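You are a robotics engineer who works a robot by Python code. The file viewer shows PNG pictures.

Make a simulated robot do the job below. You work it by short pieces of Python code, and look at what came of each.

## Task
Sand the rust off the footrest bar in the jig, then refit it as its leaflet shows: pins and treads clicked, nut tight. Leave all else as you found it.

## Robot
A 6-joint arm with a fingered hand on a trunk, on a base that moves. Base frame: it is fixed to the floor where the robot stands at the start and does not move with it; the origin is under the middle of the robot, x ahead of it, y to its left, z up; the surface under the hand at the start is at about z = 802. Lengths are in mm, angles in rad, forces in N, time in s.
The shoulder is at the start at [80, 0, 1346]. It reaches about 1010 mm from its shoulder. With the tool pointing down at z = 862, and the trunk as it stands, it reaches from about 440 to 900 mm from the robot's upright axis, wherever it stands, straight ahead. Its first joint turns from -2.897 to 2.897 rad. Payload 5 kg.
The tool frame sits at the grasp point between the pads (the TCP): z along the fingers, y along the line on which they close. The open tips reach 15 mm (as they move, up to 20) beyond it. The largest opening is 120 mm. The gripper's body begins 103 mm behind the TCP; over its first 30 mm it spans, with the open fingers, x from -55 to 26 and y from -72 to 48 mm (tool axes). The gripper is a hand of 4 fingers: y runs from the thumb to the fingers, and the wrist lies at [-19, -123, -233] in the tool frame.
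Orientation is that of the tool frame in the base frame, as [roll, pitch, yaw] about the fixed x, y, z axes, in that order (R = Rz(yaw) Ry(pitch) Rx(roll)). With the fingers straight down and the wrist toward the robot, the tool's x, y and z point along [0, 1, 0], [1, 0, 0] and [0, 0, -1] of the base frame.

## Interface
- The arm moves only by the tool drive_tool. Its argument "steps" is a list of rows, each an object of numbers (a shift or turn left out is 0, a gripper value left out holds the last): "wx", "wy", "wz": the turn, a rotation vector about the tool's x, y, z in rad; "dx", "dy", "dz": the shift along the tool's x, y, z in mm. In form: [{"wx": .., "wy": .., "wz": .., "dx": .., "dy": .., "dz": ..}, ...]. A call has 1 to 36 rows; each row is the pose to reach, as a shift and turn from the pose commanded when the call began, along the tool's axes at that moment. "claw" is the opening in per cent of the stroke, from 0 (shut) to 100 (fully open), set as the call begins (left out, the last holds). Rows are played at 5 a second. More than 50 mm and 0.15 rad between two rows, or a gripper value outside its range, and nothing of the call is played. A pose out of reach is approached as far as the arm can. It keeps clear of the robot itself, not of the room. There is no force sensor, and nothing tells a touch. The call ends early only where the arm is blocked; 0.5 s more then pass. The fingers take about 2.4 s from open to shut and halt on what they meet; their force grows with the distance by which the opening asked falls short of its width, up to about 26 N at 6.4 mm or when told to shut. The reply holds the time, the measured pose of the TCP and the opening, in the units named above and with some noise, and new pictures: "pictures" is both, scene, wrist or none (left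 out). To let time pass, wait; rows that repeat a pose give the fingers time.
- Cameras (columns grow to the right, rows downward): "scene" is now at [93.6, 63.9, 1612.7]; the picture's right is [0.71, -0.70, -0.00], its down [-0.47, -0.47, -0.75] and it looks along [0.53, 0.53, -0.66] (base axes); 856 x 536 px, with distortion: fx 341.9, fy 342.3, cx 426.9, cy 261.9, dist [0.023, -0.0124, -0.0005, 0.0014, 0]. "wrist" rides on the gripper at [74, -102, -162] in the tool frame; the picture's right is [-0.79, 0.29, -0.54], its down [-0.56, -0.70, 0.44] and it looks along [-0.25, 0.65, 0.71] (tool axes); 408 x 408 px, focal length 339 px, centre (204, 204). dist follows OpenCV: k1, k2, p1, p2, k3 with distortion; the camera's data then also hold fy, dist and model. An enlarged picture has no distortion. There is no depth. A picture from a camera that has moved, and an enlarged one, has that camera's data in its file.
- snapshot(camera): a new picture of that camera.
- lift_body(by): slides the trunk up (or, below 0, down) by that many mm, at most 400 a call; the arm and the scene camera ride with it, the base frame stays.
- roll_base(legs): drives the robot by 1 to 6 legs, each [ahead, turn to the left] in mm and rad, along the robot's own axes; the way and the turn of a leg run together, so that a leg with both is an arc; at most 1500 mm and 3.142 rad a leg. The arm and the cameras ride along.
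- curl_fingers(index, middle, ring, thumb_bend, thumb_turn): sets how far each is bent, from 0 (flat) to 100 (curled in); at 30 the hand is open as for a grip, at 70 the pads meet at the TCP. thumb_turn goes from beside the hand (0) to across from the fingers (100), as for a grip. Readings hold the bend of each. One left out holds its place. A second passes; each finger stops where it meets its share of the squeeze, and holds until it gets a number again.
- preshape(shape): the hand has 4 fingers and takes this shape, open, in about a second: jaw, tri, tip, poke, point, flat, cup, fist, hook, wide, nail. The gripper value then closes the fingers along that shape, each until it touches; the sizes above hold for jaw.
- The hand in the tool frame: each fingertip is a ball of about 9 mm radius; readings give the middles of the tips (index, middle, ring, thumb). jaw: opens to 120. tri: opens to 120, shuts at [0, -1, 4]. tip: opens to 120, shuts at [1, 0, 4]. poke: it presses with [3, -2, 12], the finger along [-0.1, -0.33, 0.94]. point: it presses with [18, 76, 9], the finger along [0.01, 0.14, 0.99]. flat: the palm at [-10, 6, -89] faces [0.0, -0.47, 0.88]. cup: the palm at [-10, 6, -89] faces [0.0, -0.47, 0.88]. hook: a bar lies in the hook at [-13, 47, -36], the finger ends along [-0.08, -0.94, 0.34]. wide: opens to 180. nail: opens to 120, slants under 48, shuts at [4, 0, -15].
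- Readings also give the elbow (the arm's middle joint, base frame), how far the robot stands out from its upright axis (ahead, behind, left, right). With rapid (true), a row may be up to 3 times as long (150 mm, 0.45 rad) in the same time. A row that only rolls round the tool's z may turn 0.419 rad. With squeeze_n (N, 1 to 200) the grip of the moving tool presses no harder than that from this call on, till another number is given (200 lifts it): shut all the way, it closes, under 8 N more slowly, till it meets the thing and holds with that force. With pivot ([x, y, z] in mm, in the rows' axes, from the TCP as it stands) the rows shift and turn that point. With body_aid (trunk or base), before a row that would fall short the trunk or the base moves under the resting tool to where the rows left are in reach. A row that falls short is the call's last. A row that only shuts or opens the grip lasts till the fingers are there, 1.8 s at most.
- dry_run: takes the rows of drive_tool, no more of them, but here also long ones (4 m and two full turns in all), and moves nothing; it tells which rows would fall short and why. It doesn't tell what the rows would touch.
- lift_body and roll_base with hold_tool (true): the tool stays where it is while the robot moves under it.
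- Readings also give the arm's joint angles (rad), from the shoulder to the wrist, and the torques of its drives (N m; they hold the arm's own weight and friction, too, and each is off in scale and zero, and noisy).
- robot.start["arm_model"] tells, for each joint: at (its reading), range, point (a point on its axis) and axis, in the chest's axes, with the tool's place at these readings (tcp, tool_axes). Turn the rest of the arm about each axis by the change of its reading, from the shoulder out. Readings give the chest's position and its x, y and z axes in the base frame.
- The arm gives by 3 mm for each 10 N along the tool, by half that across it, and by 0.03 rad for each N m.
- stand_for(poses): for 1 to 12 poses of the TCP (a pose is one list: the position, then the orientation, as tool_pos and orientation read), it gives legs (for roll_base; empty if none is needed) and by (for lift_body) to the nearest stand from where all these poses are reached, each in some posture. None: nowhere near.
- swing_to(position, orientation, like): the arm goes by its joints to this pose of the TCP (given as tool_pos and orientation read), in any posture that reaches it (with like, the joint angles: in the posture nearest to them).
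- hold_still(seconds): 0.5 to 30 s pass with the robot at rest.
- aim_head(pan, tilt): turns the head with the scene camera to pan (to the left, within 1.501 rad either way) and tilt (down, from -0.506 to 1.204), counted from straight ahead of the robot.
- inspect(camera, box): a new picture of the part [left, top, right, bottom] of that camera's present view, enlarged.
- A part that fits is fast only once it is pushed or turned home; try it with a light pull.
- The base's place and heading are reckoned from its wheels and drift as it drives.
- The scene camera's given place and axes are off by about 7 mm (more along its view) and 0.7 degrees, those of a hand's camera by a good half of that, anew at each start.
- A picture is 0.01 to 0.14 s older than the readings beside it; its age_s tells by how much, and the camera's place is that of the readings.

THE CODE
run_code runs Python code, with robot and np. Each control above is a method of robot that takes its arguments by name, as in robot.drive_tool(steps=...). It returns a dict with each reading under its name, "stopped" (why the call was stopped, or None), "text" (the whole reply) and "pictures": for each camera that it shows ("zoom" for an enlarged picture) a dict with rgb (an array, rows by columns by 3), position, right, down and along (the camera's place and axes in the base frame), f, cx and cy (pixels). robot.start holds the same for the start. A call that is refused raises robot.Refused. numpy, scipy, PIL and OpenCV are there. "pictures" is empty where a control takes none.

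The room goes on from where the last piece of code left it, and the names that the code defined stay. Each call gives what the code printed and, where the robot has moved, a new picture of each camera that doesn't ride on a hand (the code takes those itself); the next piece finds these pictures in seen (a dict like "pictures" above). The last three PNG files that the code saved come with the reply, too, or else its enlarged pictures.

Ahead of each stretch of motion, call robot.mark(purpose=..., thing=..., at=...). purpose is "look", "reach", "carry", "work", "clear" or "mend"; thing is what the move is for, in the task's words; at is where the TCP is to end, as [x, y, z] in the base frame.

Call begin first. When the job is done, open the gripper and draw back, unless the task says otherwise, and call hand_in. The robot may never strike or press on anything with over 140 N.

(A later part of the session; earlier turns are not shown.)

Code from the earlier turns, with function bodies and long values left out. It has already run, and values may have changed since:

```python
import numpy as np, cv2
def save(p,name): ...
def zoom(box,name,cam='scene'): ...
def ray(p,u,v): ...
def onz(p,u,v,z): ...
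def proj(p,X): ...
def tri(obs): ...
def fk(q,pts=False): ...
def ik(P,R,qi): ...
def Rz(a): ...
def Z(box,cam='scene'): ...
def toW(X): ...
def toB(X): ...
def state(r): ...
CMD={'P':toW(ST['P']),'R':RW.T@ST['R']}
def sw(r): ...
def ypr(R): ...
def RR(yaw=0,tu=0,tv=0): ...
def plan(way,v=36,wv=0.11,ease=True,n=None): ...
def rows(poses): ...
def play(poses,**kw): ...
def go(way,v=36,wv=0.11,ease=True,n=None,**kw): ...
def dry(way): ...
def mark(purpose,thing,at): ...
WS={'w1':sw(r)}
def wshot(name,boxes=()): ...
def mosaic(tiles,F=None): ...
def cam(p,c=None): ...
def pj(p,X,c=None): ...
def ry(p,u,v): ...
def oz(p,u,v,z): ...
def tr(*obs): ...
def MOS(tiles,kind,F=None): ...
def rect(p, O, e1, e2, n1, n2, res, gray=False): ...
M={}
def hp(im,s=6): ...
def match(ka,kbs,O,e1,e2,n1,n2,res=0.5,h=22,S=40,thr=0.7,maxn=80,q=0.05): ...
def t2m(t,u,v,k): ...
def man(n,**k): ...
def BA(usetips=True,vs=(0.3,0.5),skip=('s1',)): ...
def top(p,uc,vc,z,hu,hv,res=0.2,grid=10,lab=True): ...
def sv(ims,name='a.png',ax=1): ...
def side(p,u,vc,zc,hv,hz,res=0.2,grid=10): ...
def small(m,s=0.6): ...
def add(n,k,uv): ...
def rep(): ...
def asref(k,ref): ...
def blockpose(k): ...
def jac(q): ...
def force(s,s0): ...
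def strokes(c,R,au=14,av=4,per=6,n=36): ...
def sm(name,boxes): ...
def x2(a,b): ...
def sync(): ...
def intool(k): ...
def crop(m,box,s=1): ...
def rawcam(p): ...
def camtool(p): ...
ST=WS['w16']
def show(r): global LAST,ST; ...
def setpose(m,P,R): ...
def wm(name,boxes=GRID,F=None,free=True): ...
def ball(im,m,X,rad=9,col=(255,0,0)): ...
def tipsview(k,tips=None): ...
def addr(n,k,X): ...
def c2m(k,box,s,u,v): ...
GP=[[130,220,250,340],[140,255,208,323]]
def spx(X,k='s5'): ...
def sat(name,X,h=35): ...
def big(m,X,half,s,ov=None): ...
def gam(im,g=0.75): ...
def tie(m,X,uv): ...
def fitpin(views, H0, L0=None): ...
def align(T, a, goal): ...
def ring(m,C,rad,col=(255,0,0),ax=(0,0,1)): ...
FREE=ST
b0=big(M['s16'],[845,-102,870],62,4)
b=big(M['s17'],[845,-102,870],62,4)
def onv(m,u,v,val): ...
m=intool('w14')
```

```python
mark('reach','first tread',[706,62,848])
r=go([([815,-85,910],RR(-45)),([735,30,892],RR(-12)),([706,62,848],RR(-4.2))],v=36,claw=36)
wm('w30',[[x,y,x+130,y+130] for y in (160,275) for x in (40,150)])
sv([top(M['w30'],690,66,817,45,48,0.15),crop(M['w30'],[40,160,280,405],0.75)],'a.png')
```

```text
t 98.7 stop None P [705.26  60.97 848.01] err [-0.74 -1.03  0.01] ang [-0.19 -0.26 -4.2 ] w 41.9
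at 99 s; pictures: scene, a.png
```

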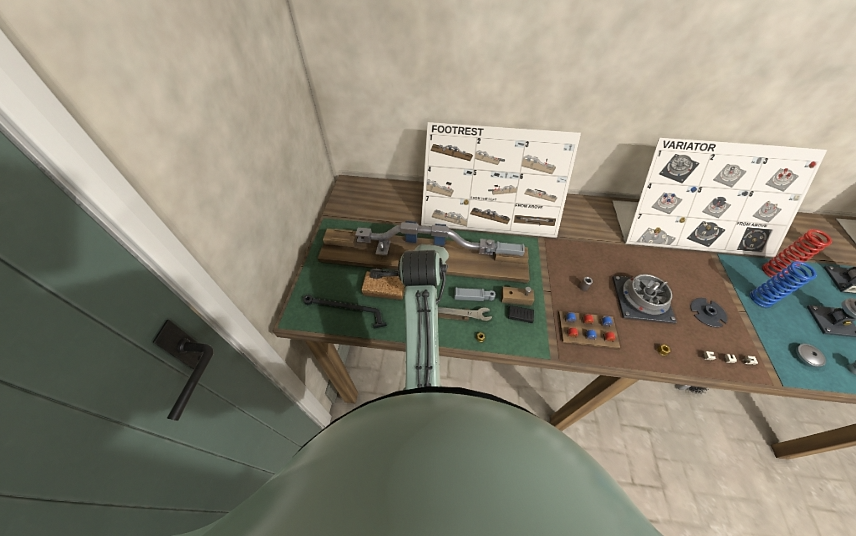

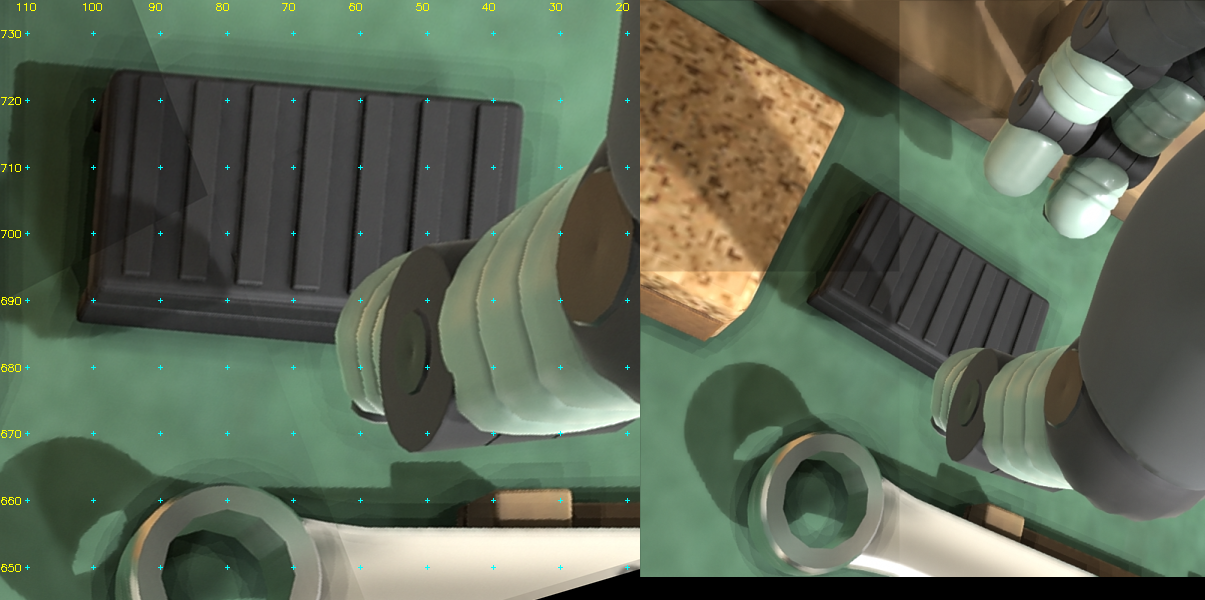

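```python
FREE=ST
tgt=CMD['P']+(np.array([705.8,65.3,818.4])-WS['w30']['P'])
mark('reach','first tread',tgt)
r=go([(tgt+[0,0,8],RR(-4.3,0.15,0.15)),(tgt,RR(-4.3,0.15,0.15))],v=12)
GT=[[130,200,260,330],[140,215,225,300]]
wm('w31',GT)
r=go([(CMD['P'],None)],claw=0);print(ST['tips'],r['bend'])
wm('w32',GT)
sv([top(intool('w31'),0,8,-1.4,30,36,0.13),top(intool('w32'),0,8,-1.4,30,36,0.13)])
```

```text
t 100.1 stop None P [704.99  64.59 818.57] err [-1.1  -1.12  0.17] ang [ 0.28 -0.04 -4.26] w 41.9
t 101.6 stop None P [704.7   65.24 818.57] err [-1.4  -0.47  0.17] ang [ 0.38 -0.04 -4.24] w 28.7
[[ 10.6  23.1   5.1]
 [-11.7  23.7   3.7]
 [-33.   -8.6 -72.8]
 [ -0.3 -24.2   2.9]] [61.0, 61.0, 99.0, 59.0, 100.0]
at 102 s; pictures: scene, a.png
```

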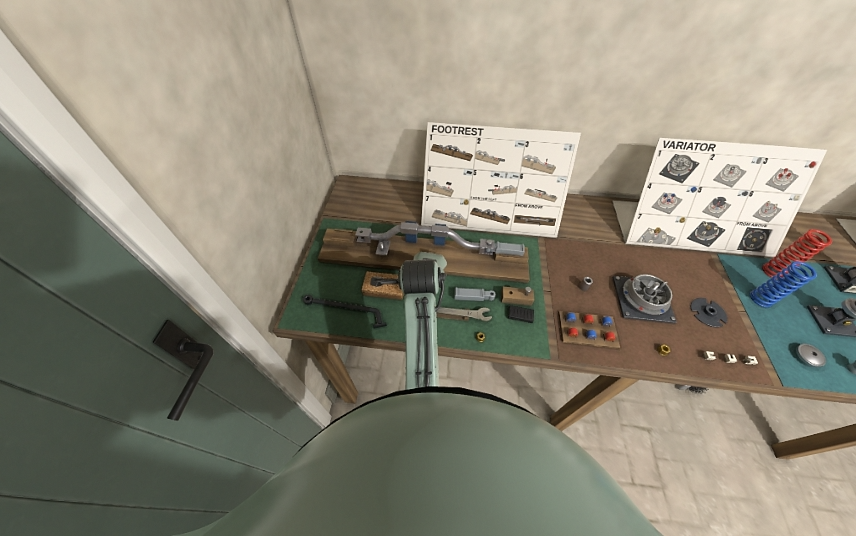

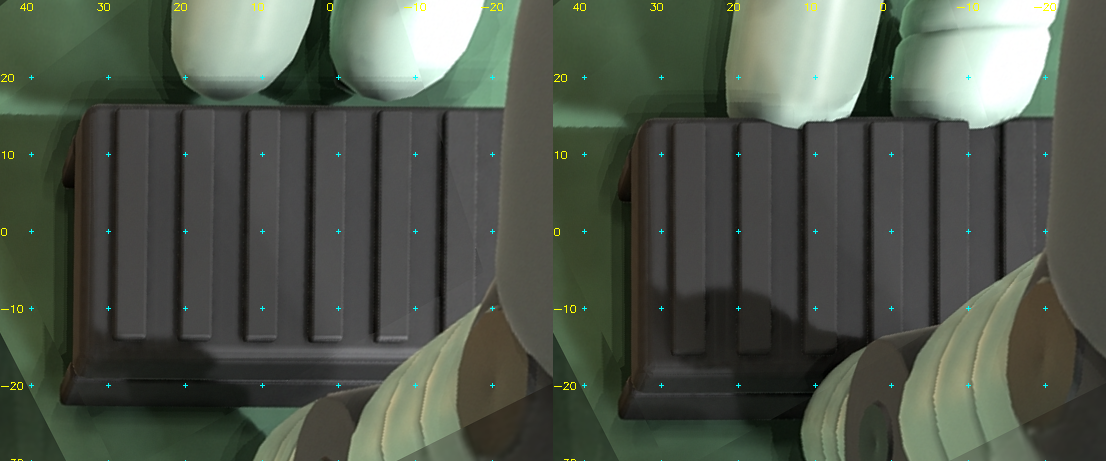

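```python
mark('carry','first tread',[847.5,-163,888])
r=go([([707,60,850],RR(-4)),([760,-60,900],RR(-2)),([838,-158,903],RR(0)),([847.5,-163,888],RR(0))],v=38)
GT=[[70,170,200,300],[130,200,260,330],[140,215,225,300]]
wm('w33',GT);sat('s19',[845,-160,860])
sv([top(intool('w33'),0,8,-1.4,30,36,0.13),top(M['w33'],845,-135,863.8,30,40,0.13)])
sv([gam(big(M['s19'],[845,-140,870],90,3)['rgb'])],'b.png')
```

```text
t 104.5 stop None P [ 846.85 -164.41  886.05] err [-0.65 -1.41 -1.95] ang [ 0.2   0.07 -0.21] w 28.3
at 105 s; pictures: scene, a.png, b.png
```

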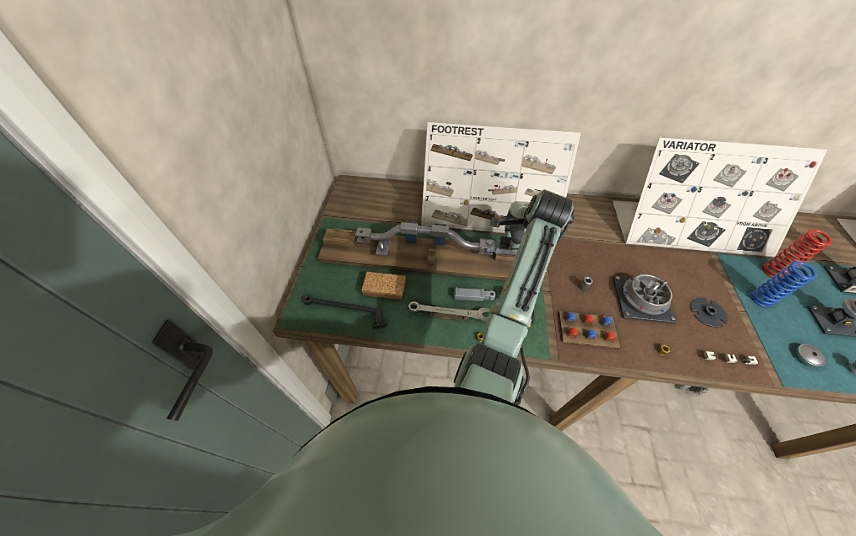

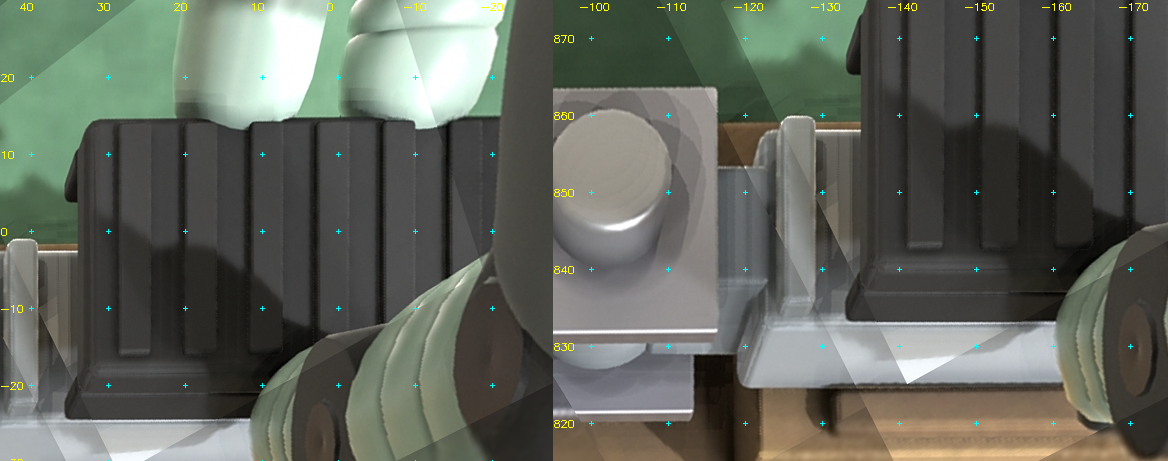

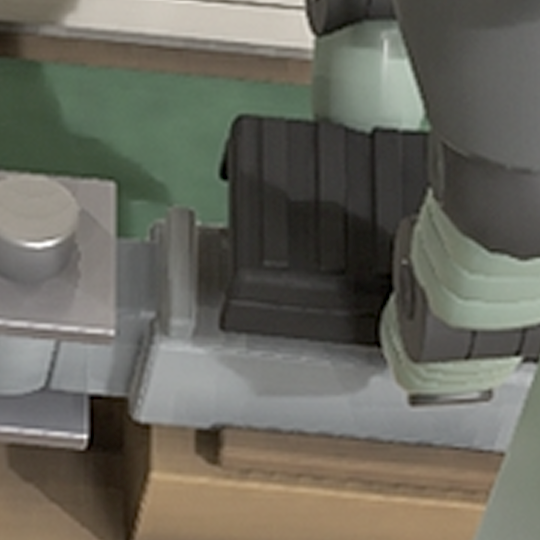

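```python
FREE=ST
p0=CMD['P']+[0.3,0.8,0];R1=RR(0.4)
mark('work','press the first tread onto the peg',[p0[0],p0[1],873])
r=go([([p0[0],p0[1],882],R1),([p0[0],p0[1],873],R1)],v=4)
print(force(ST,FREE),ST['tips'])
wm('w34',GT,free=False);sat('s20',[845,-160,860])
sv([gam(top(intool('w34'),0,16,-1.4,30,36,0.13)),gam(big(M['s20'],[845,-140,870],77,3)['rgb'])])
```

```text
t 105.9 stop None P [ 847.63 -163.88  878.84] err [-0.17 -1.68  5.84] ang [ 0.1  -0.14  0.23] w 28.5
[ 1.11 -0.54 -7.31] [[ 10.6  23.1   5.1]
 [-11.7  23.7   3.7]
 [-33.2  -6.1 -78.4]
 [ -0.3 -24.2   2.9]]
at 106 s; pictures: scene, a.png
```

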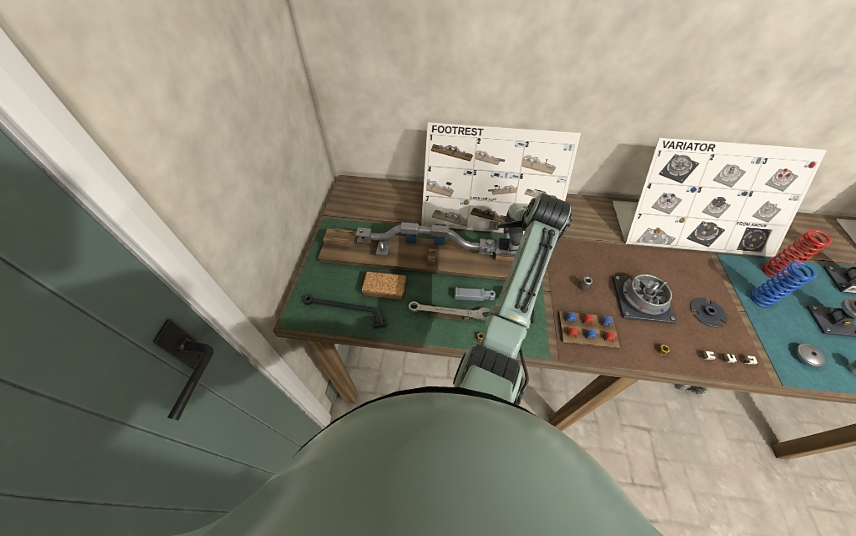

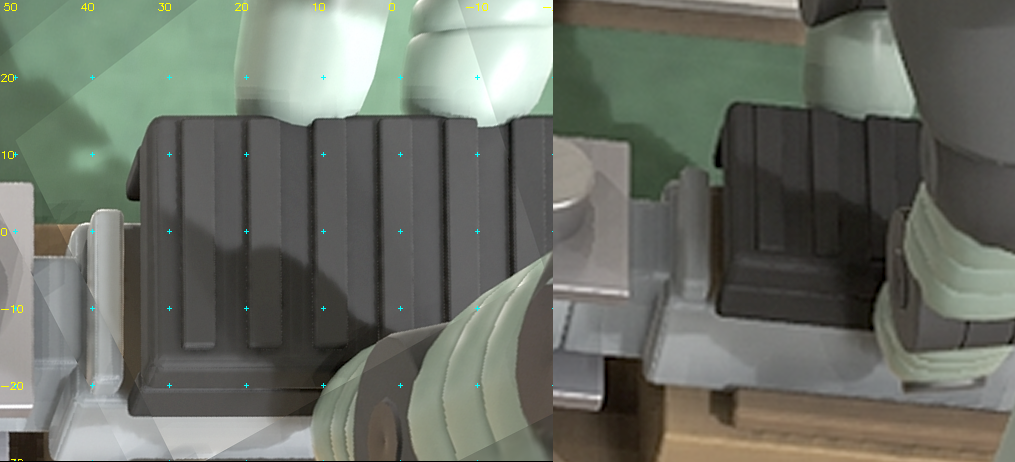

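```python
p1=p0+[-2.2,0,0]
mark('work','press the first tread onto the peg',[p1[0],p1[1],872])
r=go([([p0[0]-0.3,p0[1],880],R1),([p1[0],p1[1],880],R1),([p1[0],p1[1],870],R1)],v=5)
print(force(ST,FREE),ST['tips'])
wm('w35',GT,free=False);sat('s21',[845,-160,860])
sv([gam(top(intool('w35'),0,16,-1.4,30,36,0.13)),gam(big(M['s21'],[845,-140,870],77,3)['rgb'])])
```

```text
t 107.6 stop None P [ 845.69 -163.03  877.55] err [ 0.09 -0.83  7.55] ang [ 0.1  -0.74  0.14] w 27.9
[  0.59  -0.53 -11.75] [[ 11.1  22.4   3.7]
 [-11.5  23.    3.9]
 [-34.1  -5.9 -78.5]
 [ -1.1 -23.8   3.2]]
at 108 s; pictures: scene, a.png
```

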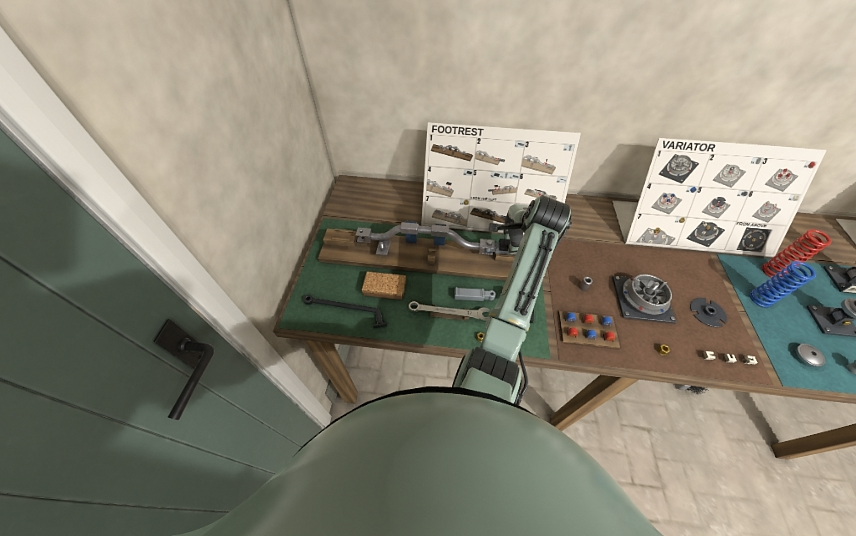

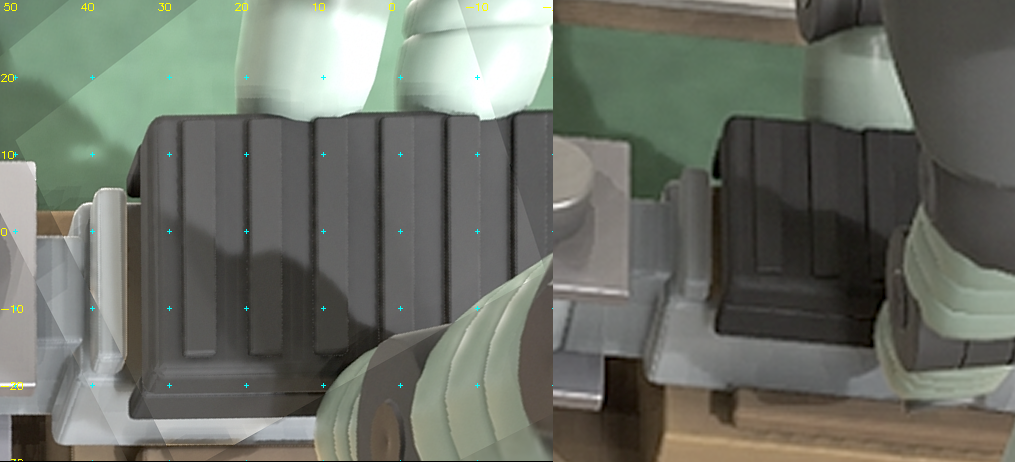

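```python
p1=p0+[-1.7,0,0]
r=go([([p1[0],p1[1],865],RR(0.6,0,0.6))],v=3)
print(force(ST,FREE),ST['tips'])
wm('w36',GT,free=False);sat('s22',[845,-160,860])
sv([gam(top(intool('w36'),0,16,-1.4,30,36,0.13)),gam(big(M['s22'],[845,-140,870],77,3)['rgb'])])
```

```text
t 108.7 stop None P [ 845.95 -162.54  876.8 ] err [-0.15 -0.34 11.8 ] ang [ 0.06 -0.77  0.66] w 28.7
[  2.71  -0.91 -16.99] [[ 11.5  21.4   3.9]
 [-11.1  22.3   2.3]
 [-34.1  -5.9 -78.5]
 [ -1.1 -25.9   3.7]]
at 109 s; pictures: scene, a.png
```

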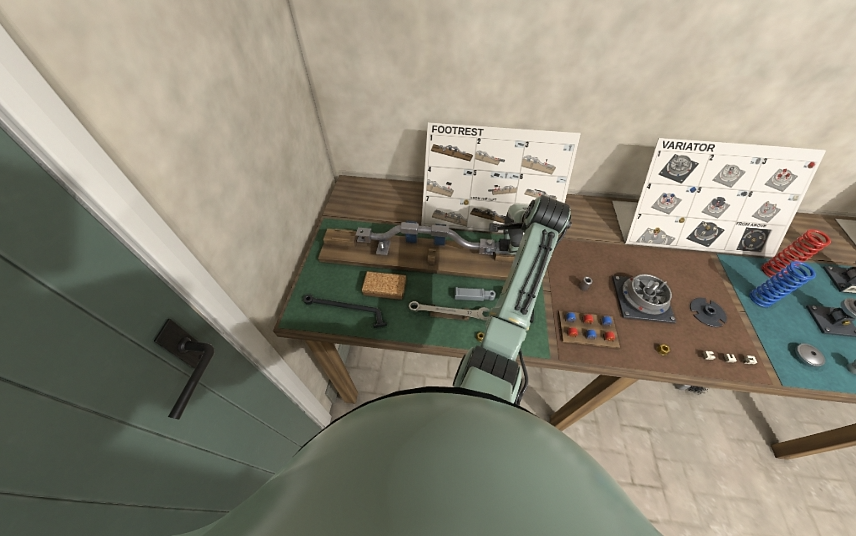

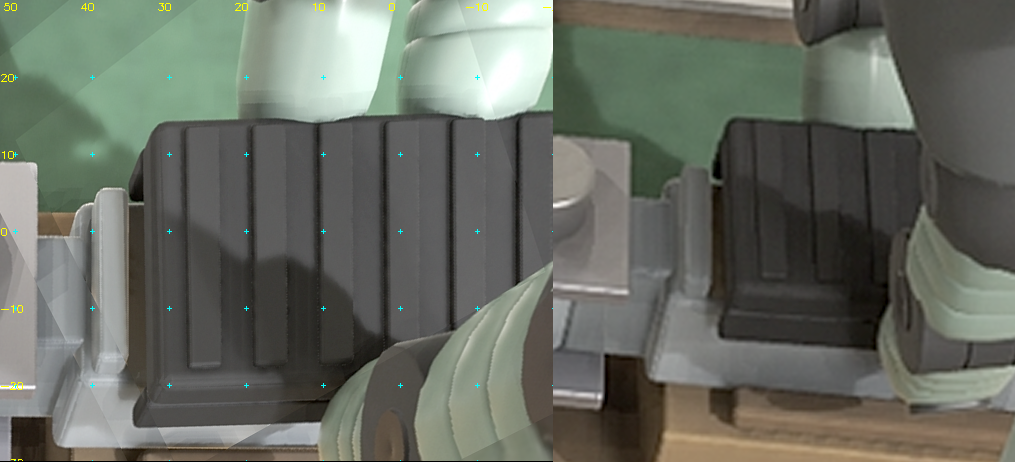

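```python
zz=[Z([135,215,203,283],'wrist'),Z([170,235,238,303],'wrist')]
sv([gam(cv2.resize(z['rgb'],None,fx=1.6,fy=1.6,interpolation=cv2.INTER_CUBIC),0.6) for z in zz])
sv([gam(top(M[k],845,-150,863.8,25,35,0.13),0.6) for k in ('s18','s22')],'b.png')
```

```text
at 109 s; pictures: a.png, b.png
```

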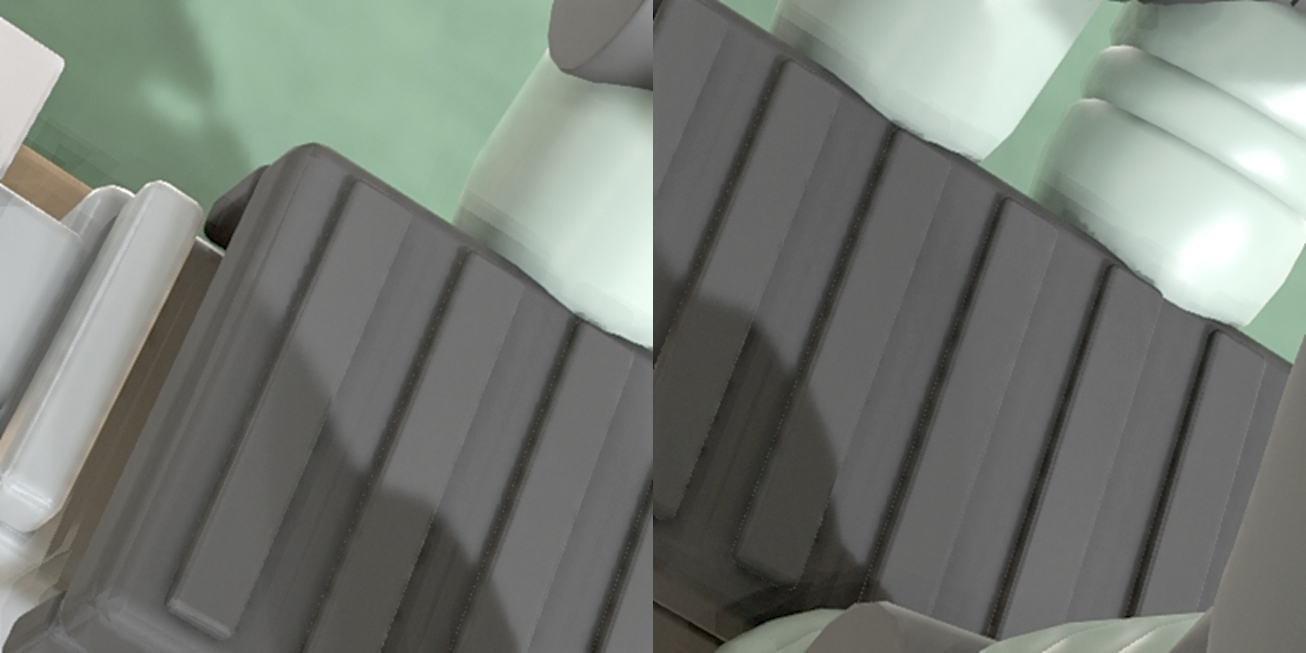

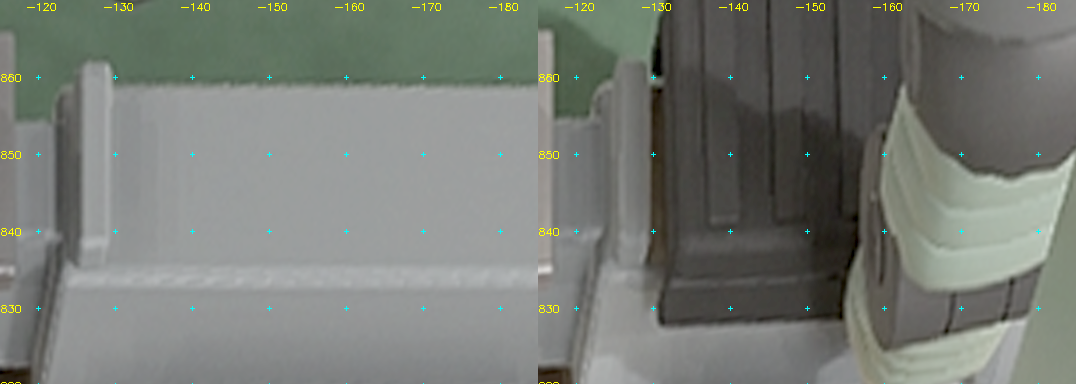

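```python
R1=RR(0.5,0,0.2)
pp=[([p0[0]-1.7,p0[1],873],R1),([p0[0]-1.5,p0[1],876],R1),([p0[0]-0.8,p0[1],876.2],R1),([p0[0]-0.2,p0[1],876],R1),([p0[0]+0.3,p0[1],875.5],R1),([p0[0]+0.2,p0[1],874.5],R1),([p0[0]-0.3,p0[1],873],R1)]
r=play([(np.array(a),b) for a,b in pp])
print(force(ST,FREE),ST['tips'])
wm('w37',GT,free=False);sat('s23',[845,-160,860])
sv([gam(top(intool('w37'),0,16,-1.4,30,36,0.13)),gam(big(M['s23'],[845,-140,870],77,3)['rgb'])])
```

```text
t 110.4 stop None P [ 847.14 -162.51  872.23] err [-0.36 -0.31 -0.77] ang [-0.09  0.33  0.75] w 27.9
[ 0.8  -0.76  1.94] [[ 10.7  21.5   5.1]
 [-11.9  22.7   4.5]
 [-34.1  -5.9 -78.5]
 [ -0.4 -24.    3.3]]
at 110 s; pictures: scene, a.png
```

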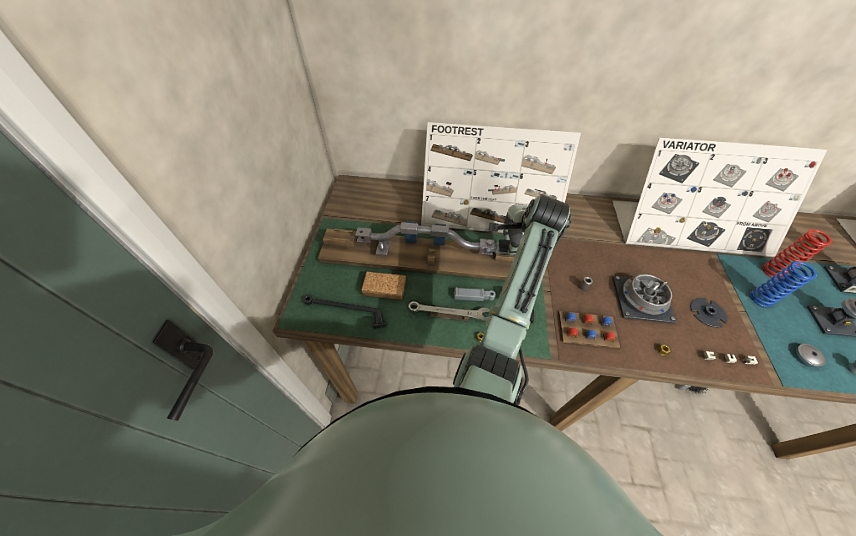

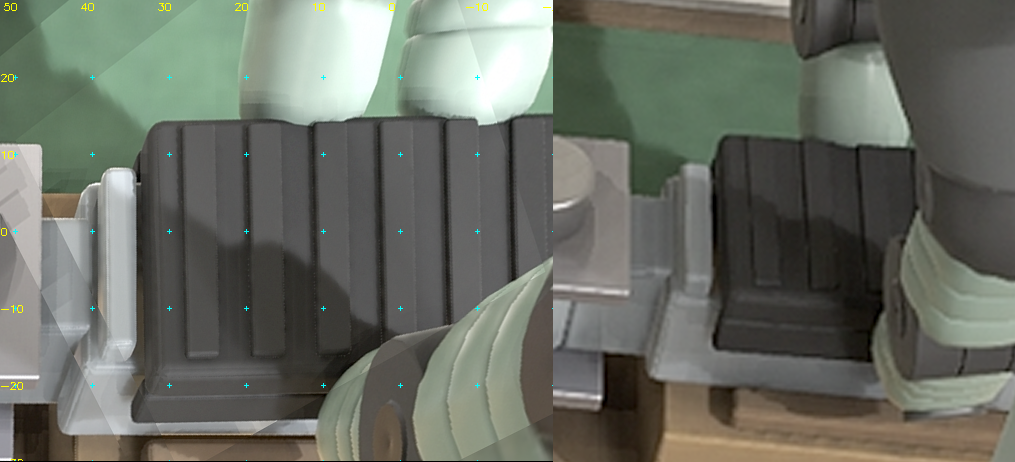

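```python
p2=CMD['P'].copy()
mark('work','press the first tread till it clicks',[p2[0],p2[1],869])
r=go([([p2[0]-0.2,p2[1],861],RR(0.4,0,0.6))],v=4)
print(force(ST,FREE),ST['tips'])
wm('w38',GT,free=False);sat('s24',[845,-160,860])
sv([gam(top(intool('w38'),0,16,-1.4,30,36,0.13)),gam(big(M['s24'],[845,-140,870],77,3)['rgb'])])
```

```text
t 111.6 stop None P [ 847.08 -162.95  870.41] err [-0.22 -0.75  9.41] ang [-0.1  -0.24  0.67] w 28.6
[  3.75  -0.89 -15.62] [[ 10.7  21.5   5.1]
 [-11.2  22.7   3.9]
 [-34.1  -5.9 -78.5]
 [ -1.  -24.9   2.8]]
at 112 s; pictures: scene, a.png
```

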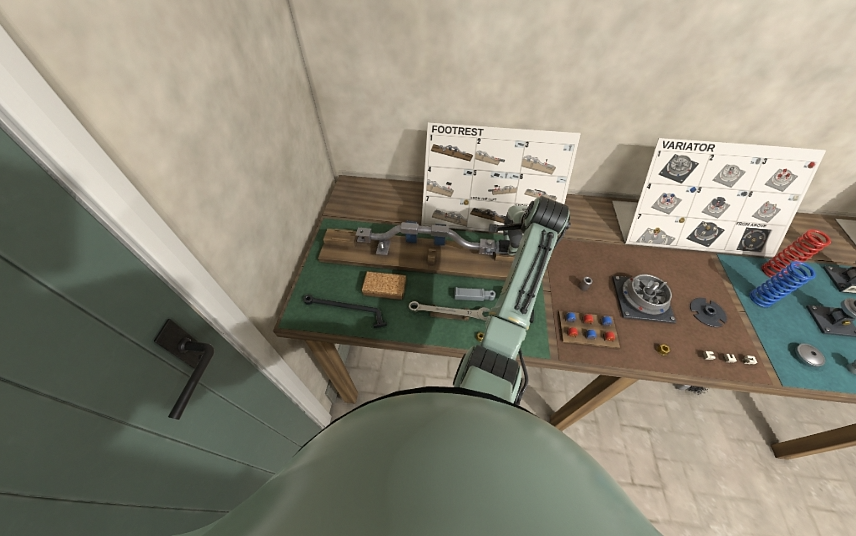

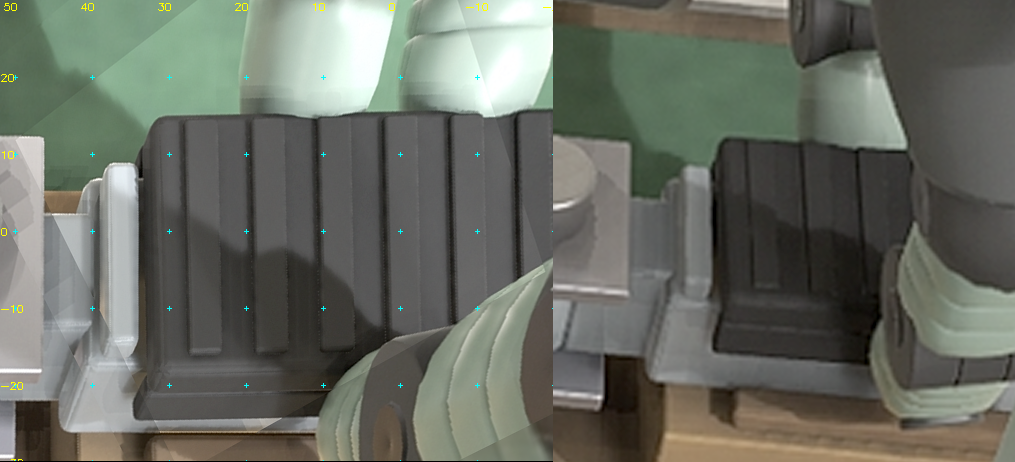

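```python
mark('work','light pull on the first tread',[p2[0],p2[1],875])
r=go([([p2[0]-0.3,p2[1],876.5],RR(0.4,0,0.1))],v=5)
print(force(ST,FREE),ST['tips'])
wm('w39',GT,free=False);sat('s25',[845,-160,860])
sv([gam(top(intool('w39'),0,16,-1.4,30,36,0.13)),gam(big(M['s25'],[845,-140,870],77,3)['rgb'])])
```

```text
t 113.1 stop None P [ 846.96 -163.05  874.61] err [-0.24 -0.85 -1.89] ang [-0.17  0.37  0.68] w 26.5
[ 0.19 -0.38  4.43] [[ 11.   21.    4.7]
 [-11.5  22.9   5.2]
 [-34.1  -5.9 -78.5]
 [  0.3 -23.5   3.1]]
at 113 s; pictures: scene, a.png
```

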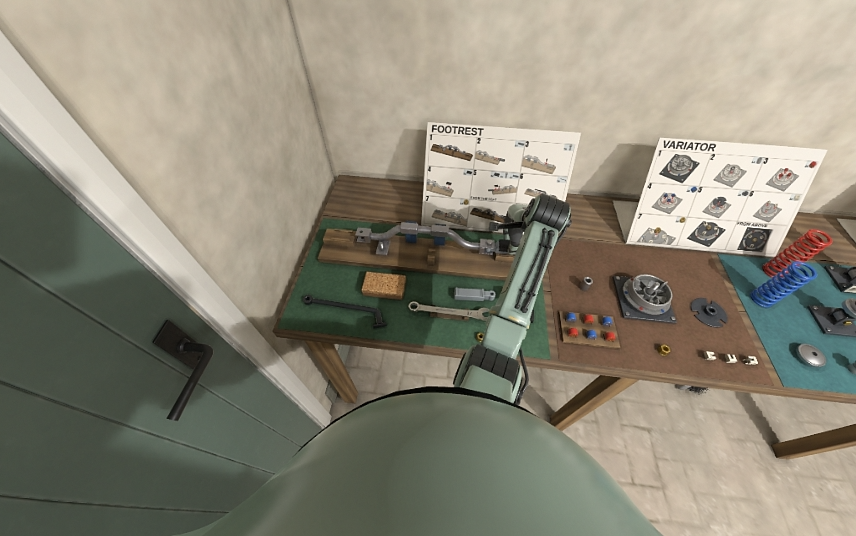

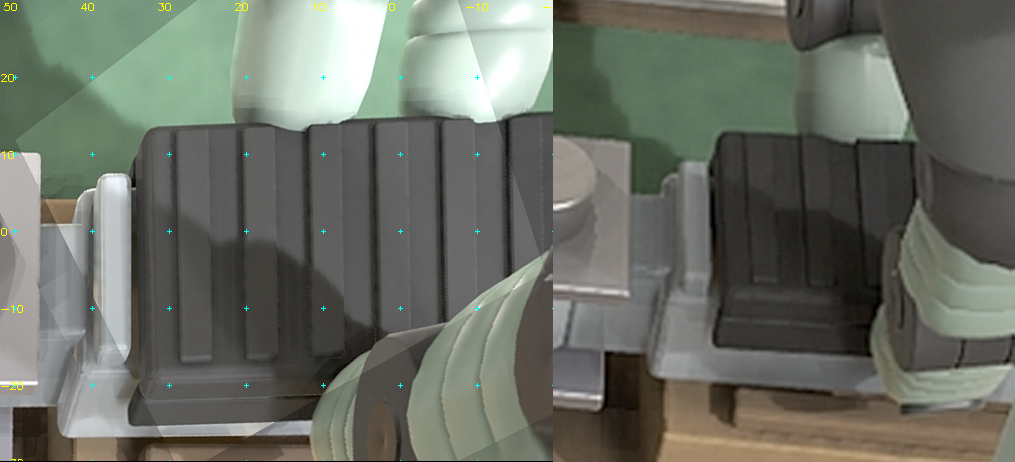

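```python
mark('clear','first tread',[p2[0],p2[1],872])
r=go([([p2[0]-0.5,p2[1],872],RR(0.4))],n=2)
p3=CMD['P'].copy()
mark('reach','second peg',[709,-63,852])
pp=[(p3,CMD['R'])]*3+plan([(p3+[-2,1,24],RR(0.5)),([775,-115,903],RR(1.5)),([715,-68,880],RR(2.8)),([709,-63,852],RR(2.8))],v=36)
r=play(pp,claw=37)
wm('w40',[[x,y,x+130,y+130] for y in (160,275) for x in (40,150)])
sv([top(M['s5'],708,-72,823.8,25,62,0.16),top(M['w40'],708,-55,823.8,25,45,0.16)],'a.png')
sat('s26',[845,-160,860]);sv(gam(big(M['s26'],[845,-150,870],130,2)['rgb']),'b.png')
```

```text
t 114.0 stop None P [ 847.01 -163.07  872.76] err [ 0.01 -0.87  0.76] ang [-0.06  0.21  0.62] w 26.5
t 117.9 stop None P [708.49 -63.12 850.11] err [-0.51 -0.12 -1.89] ang [-0.24  0.32  2.74] w 44.5
at 118 s; pictures: scene, a.png, b.png
```

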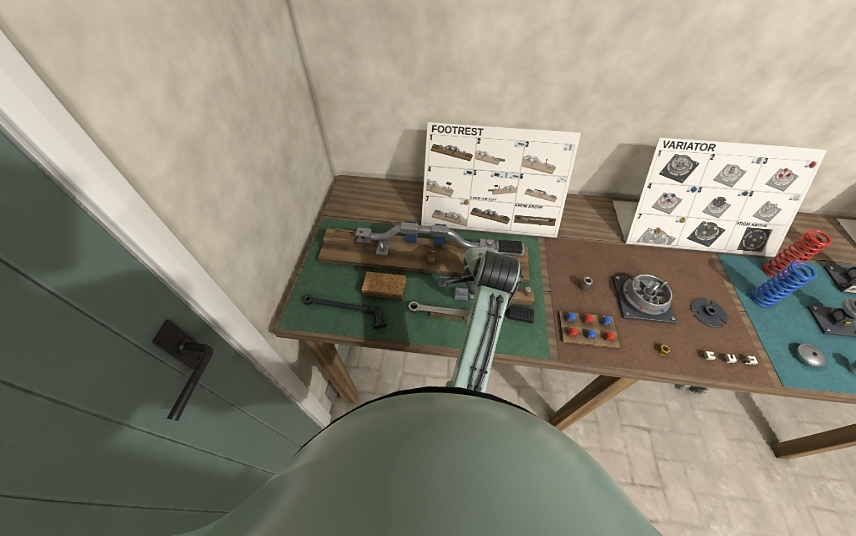

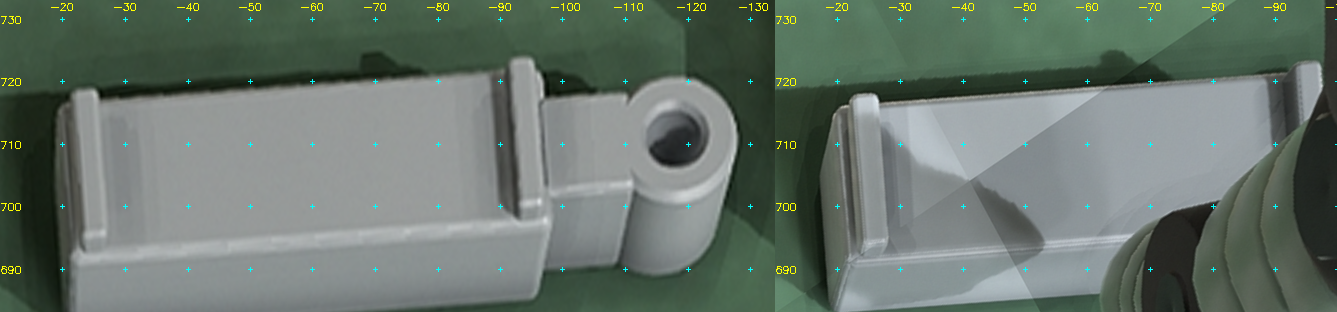

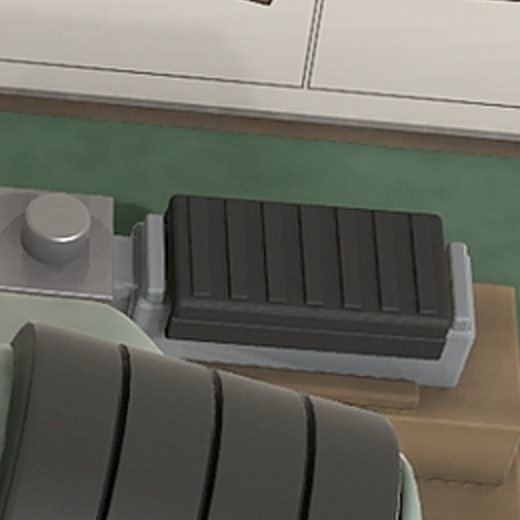

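```python
tgt=CMD['P']+(np.array([707.3,-63.0,823.3])-WS['w40']['P'])
mark('reach','second peg',tgt)
r=go([(tgt+[0,0,8],RR(4.2,0.1,-0.1)),(tgt,RR(4.2,0.1,-0.1))],v=12,claw=33)
r=go([(CMD['P'],None)],claw=0);print(ST['tips'],r['bend'])
GT=[[110,190,260,340],[130,215,230,315]]
wm('w41',GT)
mark('carry','second peg',[845,344,878])
print(dry([([845,344,878],RR(0)),([845,317,862],RR(0))]))
r=go([([708,-60,858],RR(4)),([735,120,905],RR(2)),([790,300,905],RR(0)),([840,342,892],RR(0)),([845,344,878],RR(0))],v=42)
wm('w42',GT+[[60,150,190,280]]);sat('s27',[845,300,860])
sv([top(intool('w41'),0,15,0.5,25,40,0.14),top(intool('w42'),0,15,0.5,25,40,0.14)],'a.png')
sv([gam(big(M['s27'],[845,295,865],130,2.3)['rgb']),crop(M['w42'],[60,150,260,350],0.85)],'b.png')
```

```text
t 119.2 stop None P [706.1  -63.75 823.75] err [-1.4 -0.8 -0.3] ang [0.42 0.   3.93] w 39.8
t 120.5 stop None P [706.8  -62.01 823.47] err [-0.7   0.94 -0.59] ang [ 0.35 -0.07  4.  ] w 22.2
[[ 10.9  17.3   4.1]
 [-10.9  18.1   4.1]
 [-32.9  -7.8 -68.7]
 [  0.7 -22.5   3.1]] [65.0, 64.0, 97.0, 61.0, 100.0]
every row is in reach
fingertips at the last pose, as now bent (base frame): [[790.0, 475.0, 858.0], [795.0, 453.0, 858.0], [773.0, 427.0, 931.0], [753.0, 457.0, 859.0]]
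t 124.5 stop None P [844.84 344.62 879.85] err [-0.16  0.62  1.85] ang [0.28 0.02 0.24] w 19.1
at 125 s; pictures: scene, a.png, b.png
```

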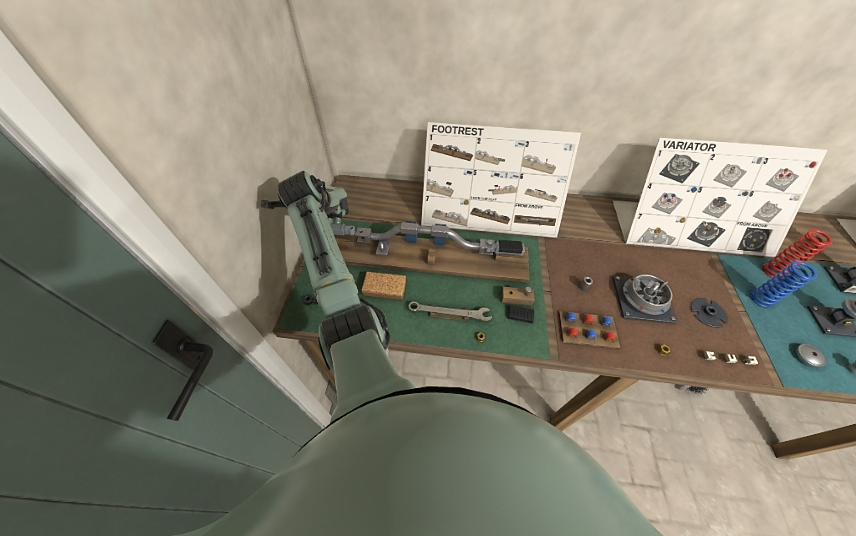

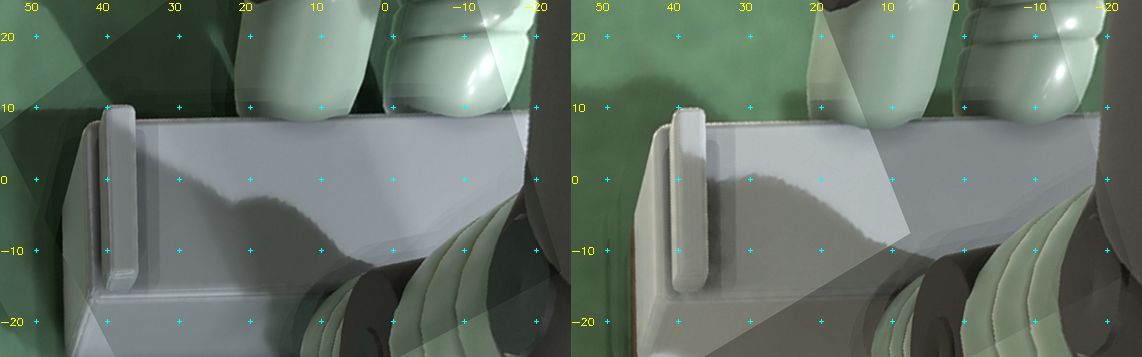

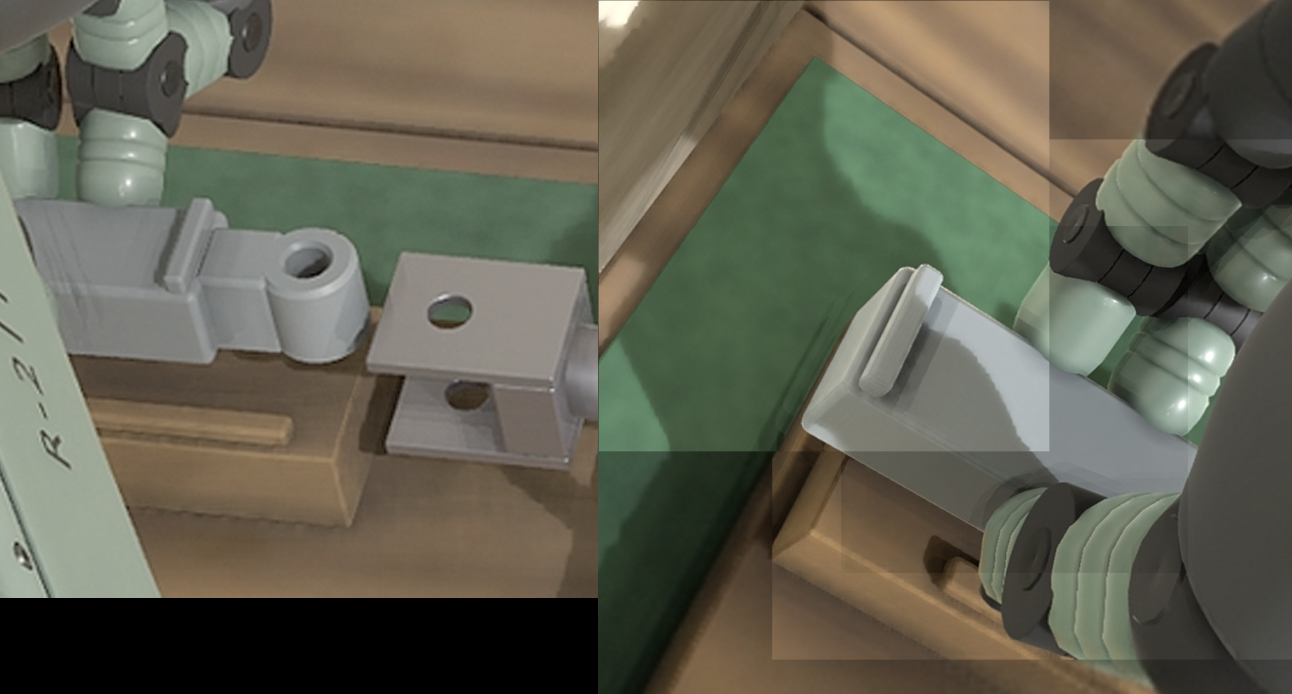

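```python
print(WS['w42']['P'])
sv([top(M['w42'],835,352,843.7,25,30,0.13),top(M['s27'],842,290,843.7,32,45,0.15)],'a.png')
sv([top(M['s27'],844,290,WS['w42']['P'][2]+0.5,22,45,0.12),top(M['s27'],844,262,868.6,22,22,0.12)],'b.png')
```

```text
[844.94 344.25 878.74]
at 125 s; pictures: a.png, b.png
```

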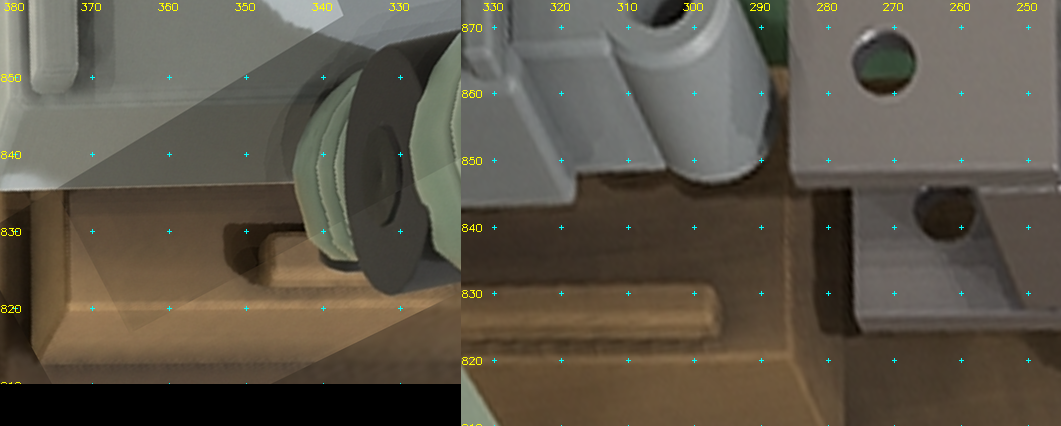

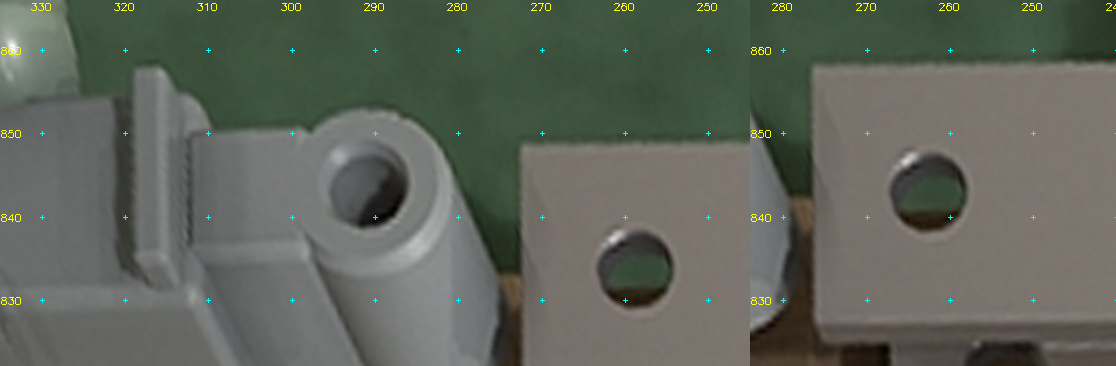

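```python
FREE=ST
p0=CMD['P']+[1.7,-1.5,0];R1=RR(-1.4,-0.2,0)
mark('carry','second peg',[p0[0],p0[1],862])
r=go([([p0[0],p0[1],868],R1),([p0[0],p0[1],861.5],R1)],v=6)
print(force(ST,FREE),ST['tips'])
wm('w43',GT,free=False);sat('s28',[845,300,860])
sv([top(M['s28'],842,290,863.8,25,45,0.12),top(intool('w43'),-5,20,0.5,25,32,0.12)],'a.png')
```

```text
t 125.7 stop None P [847.52 341.83 868.72] err [ 0.82 -0.67  7.22] ang [ 0.11 -0.4  -1.49] w 19.3
[  1.97   2.   -11.25] [[ 10.3  16.1   3.8]
 [-11.1  17.5   3.4]
 [-33.1  -5.1 -77.8]
 [  0.1 -21.3   3. ]]
at 126 s; pictures: scene, a.png
```

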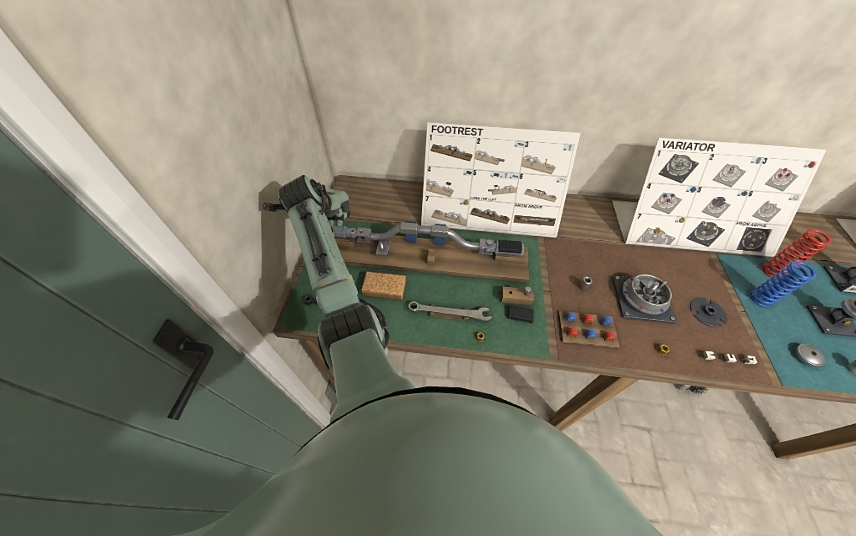

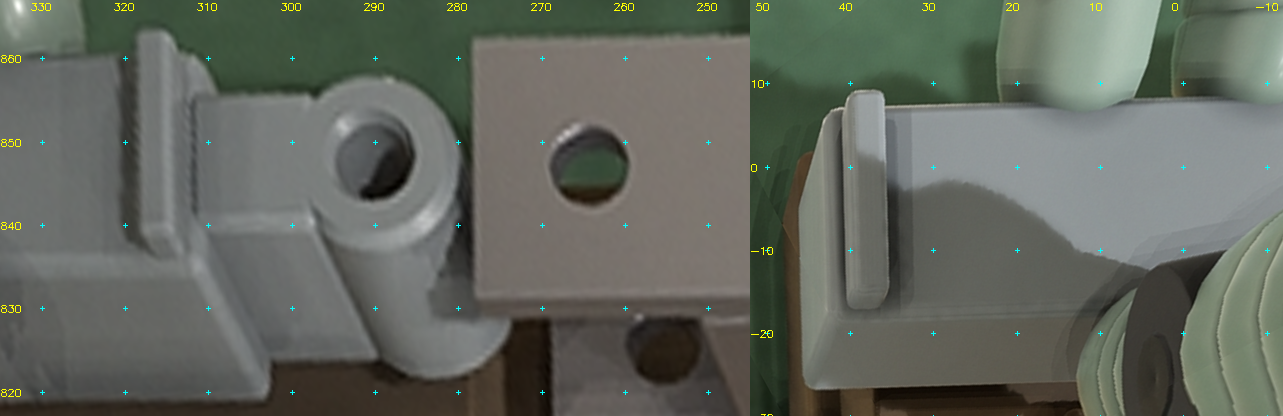

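```python
p1=p0+[-1.6,0,0];R1=RR(-1.6,-0.2,0.1)
mark('carry','second peg',[p1[0],p1[1],863])
pp=[([p0[0]-0.3,p0[1],866],R1),([p0[0]-1,p0[1],868.5],R1),([p1[0],p1[1],868.5],R1),([p1[0],p1[1],866],R1),([p1[0],p1[1],863.5],R1),([p1[0],p1[1],862],R1)]
r=play([(np.array(a),b) for a,b in pp])
print(force(ST,FREE),ST['tips'])
wm('w44',GT,free=False);sat('s29',[845,300,860])
sv([top(M['s29'],842,290,863.8,25,45,0.12),top(intool('w44'),-5,20,0.5,25,32,0.12)],'a.png')
```

```text
t 127.0 stop None P [844.88 342.41 865.03] err [-0.22 -0.09  3.03] ang [-0.04 -0.21 -1.53] w 18.3
[-2.    0.22 -5.09] [[ 12.1  16.2   4.6]
 [-10.7  17.    4.4]
 [-33.1  -5.1 -77.8]
 [  0.1 -21.3   3. ]]
at 127 s; pictures: scene, a.png
```

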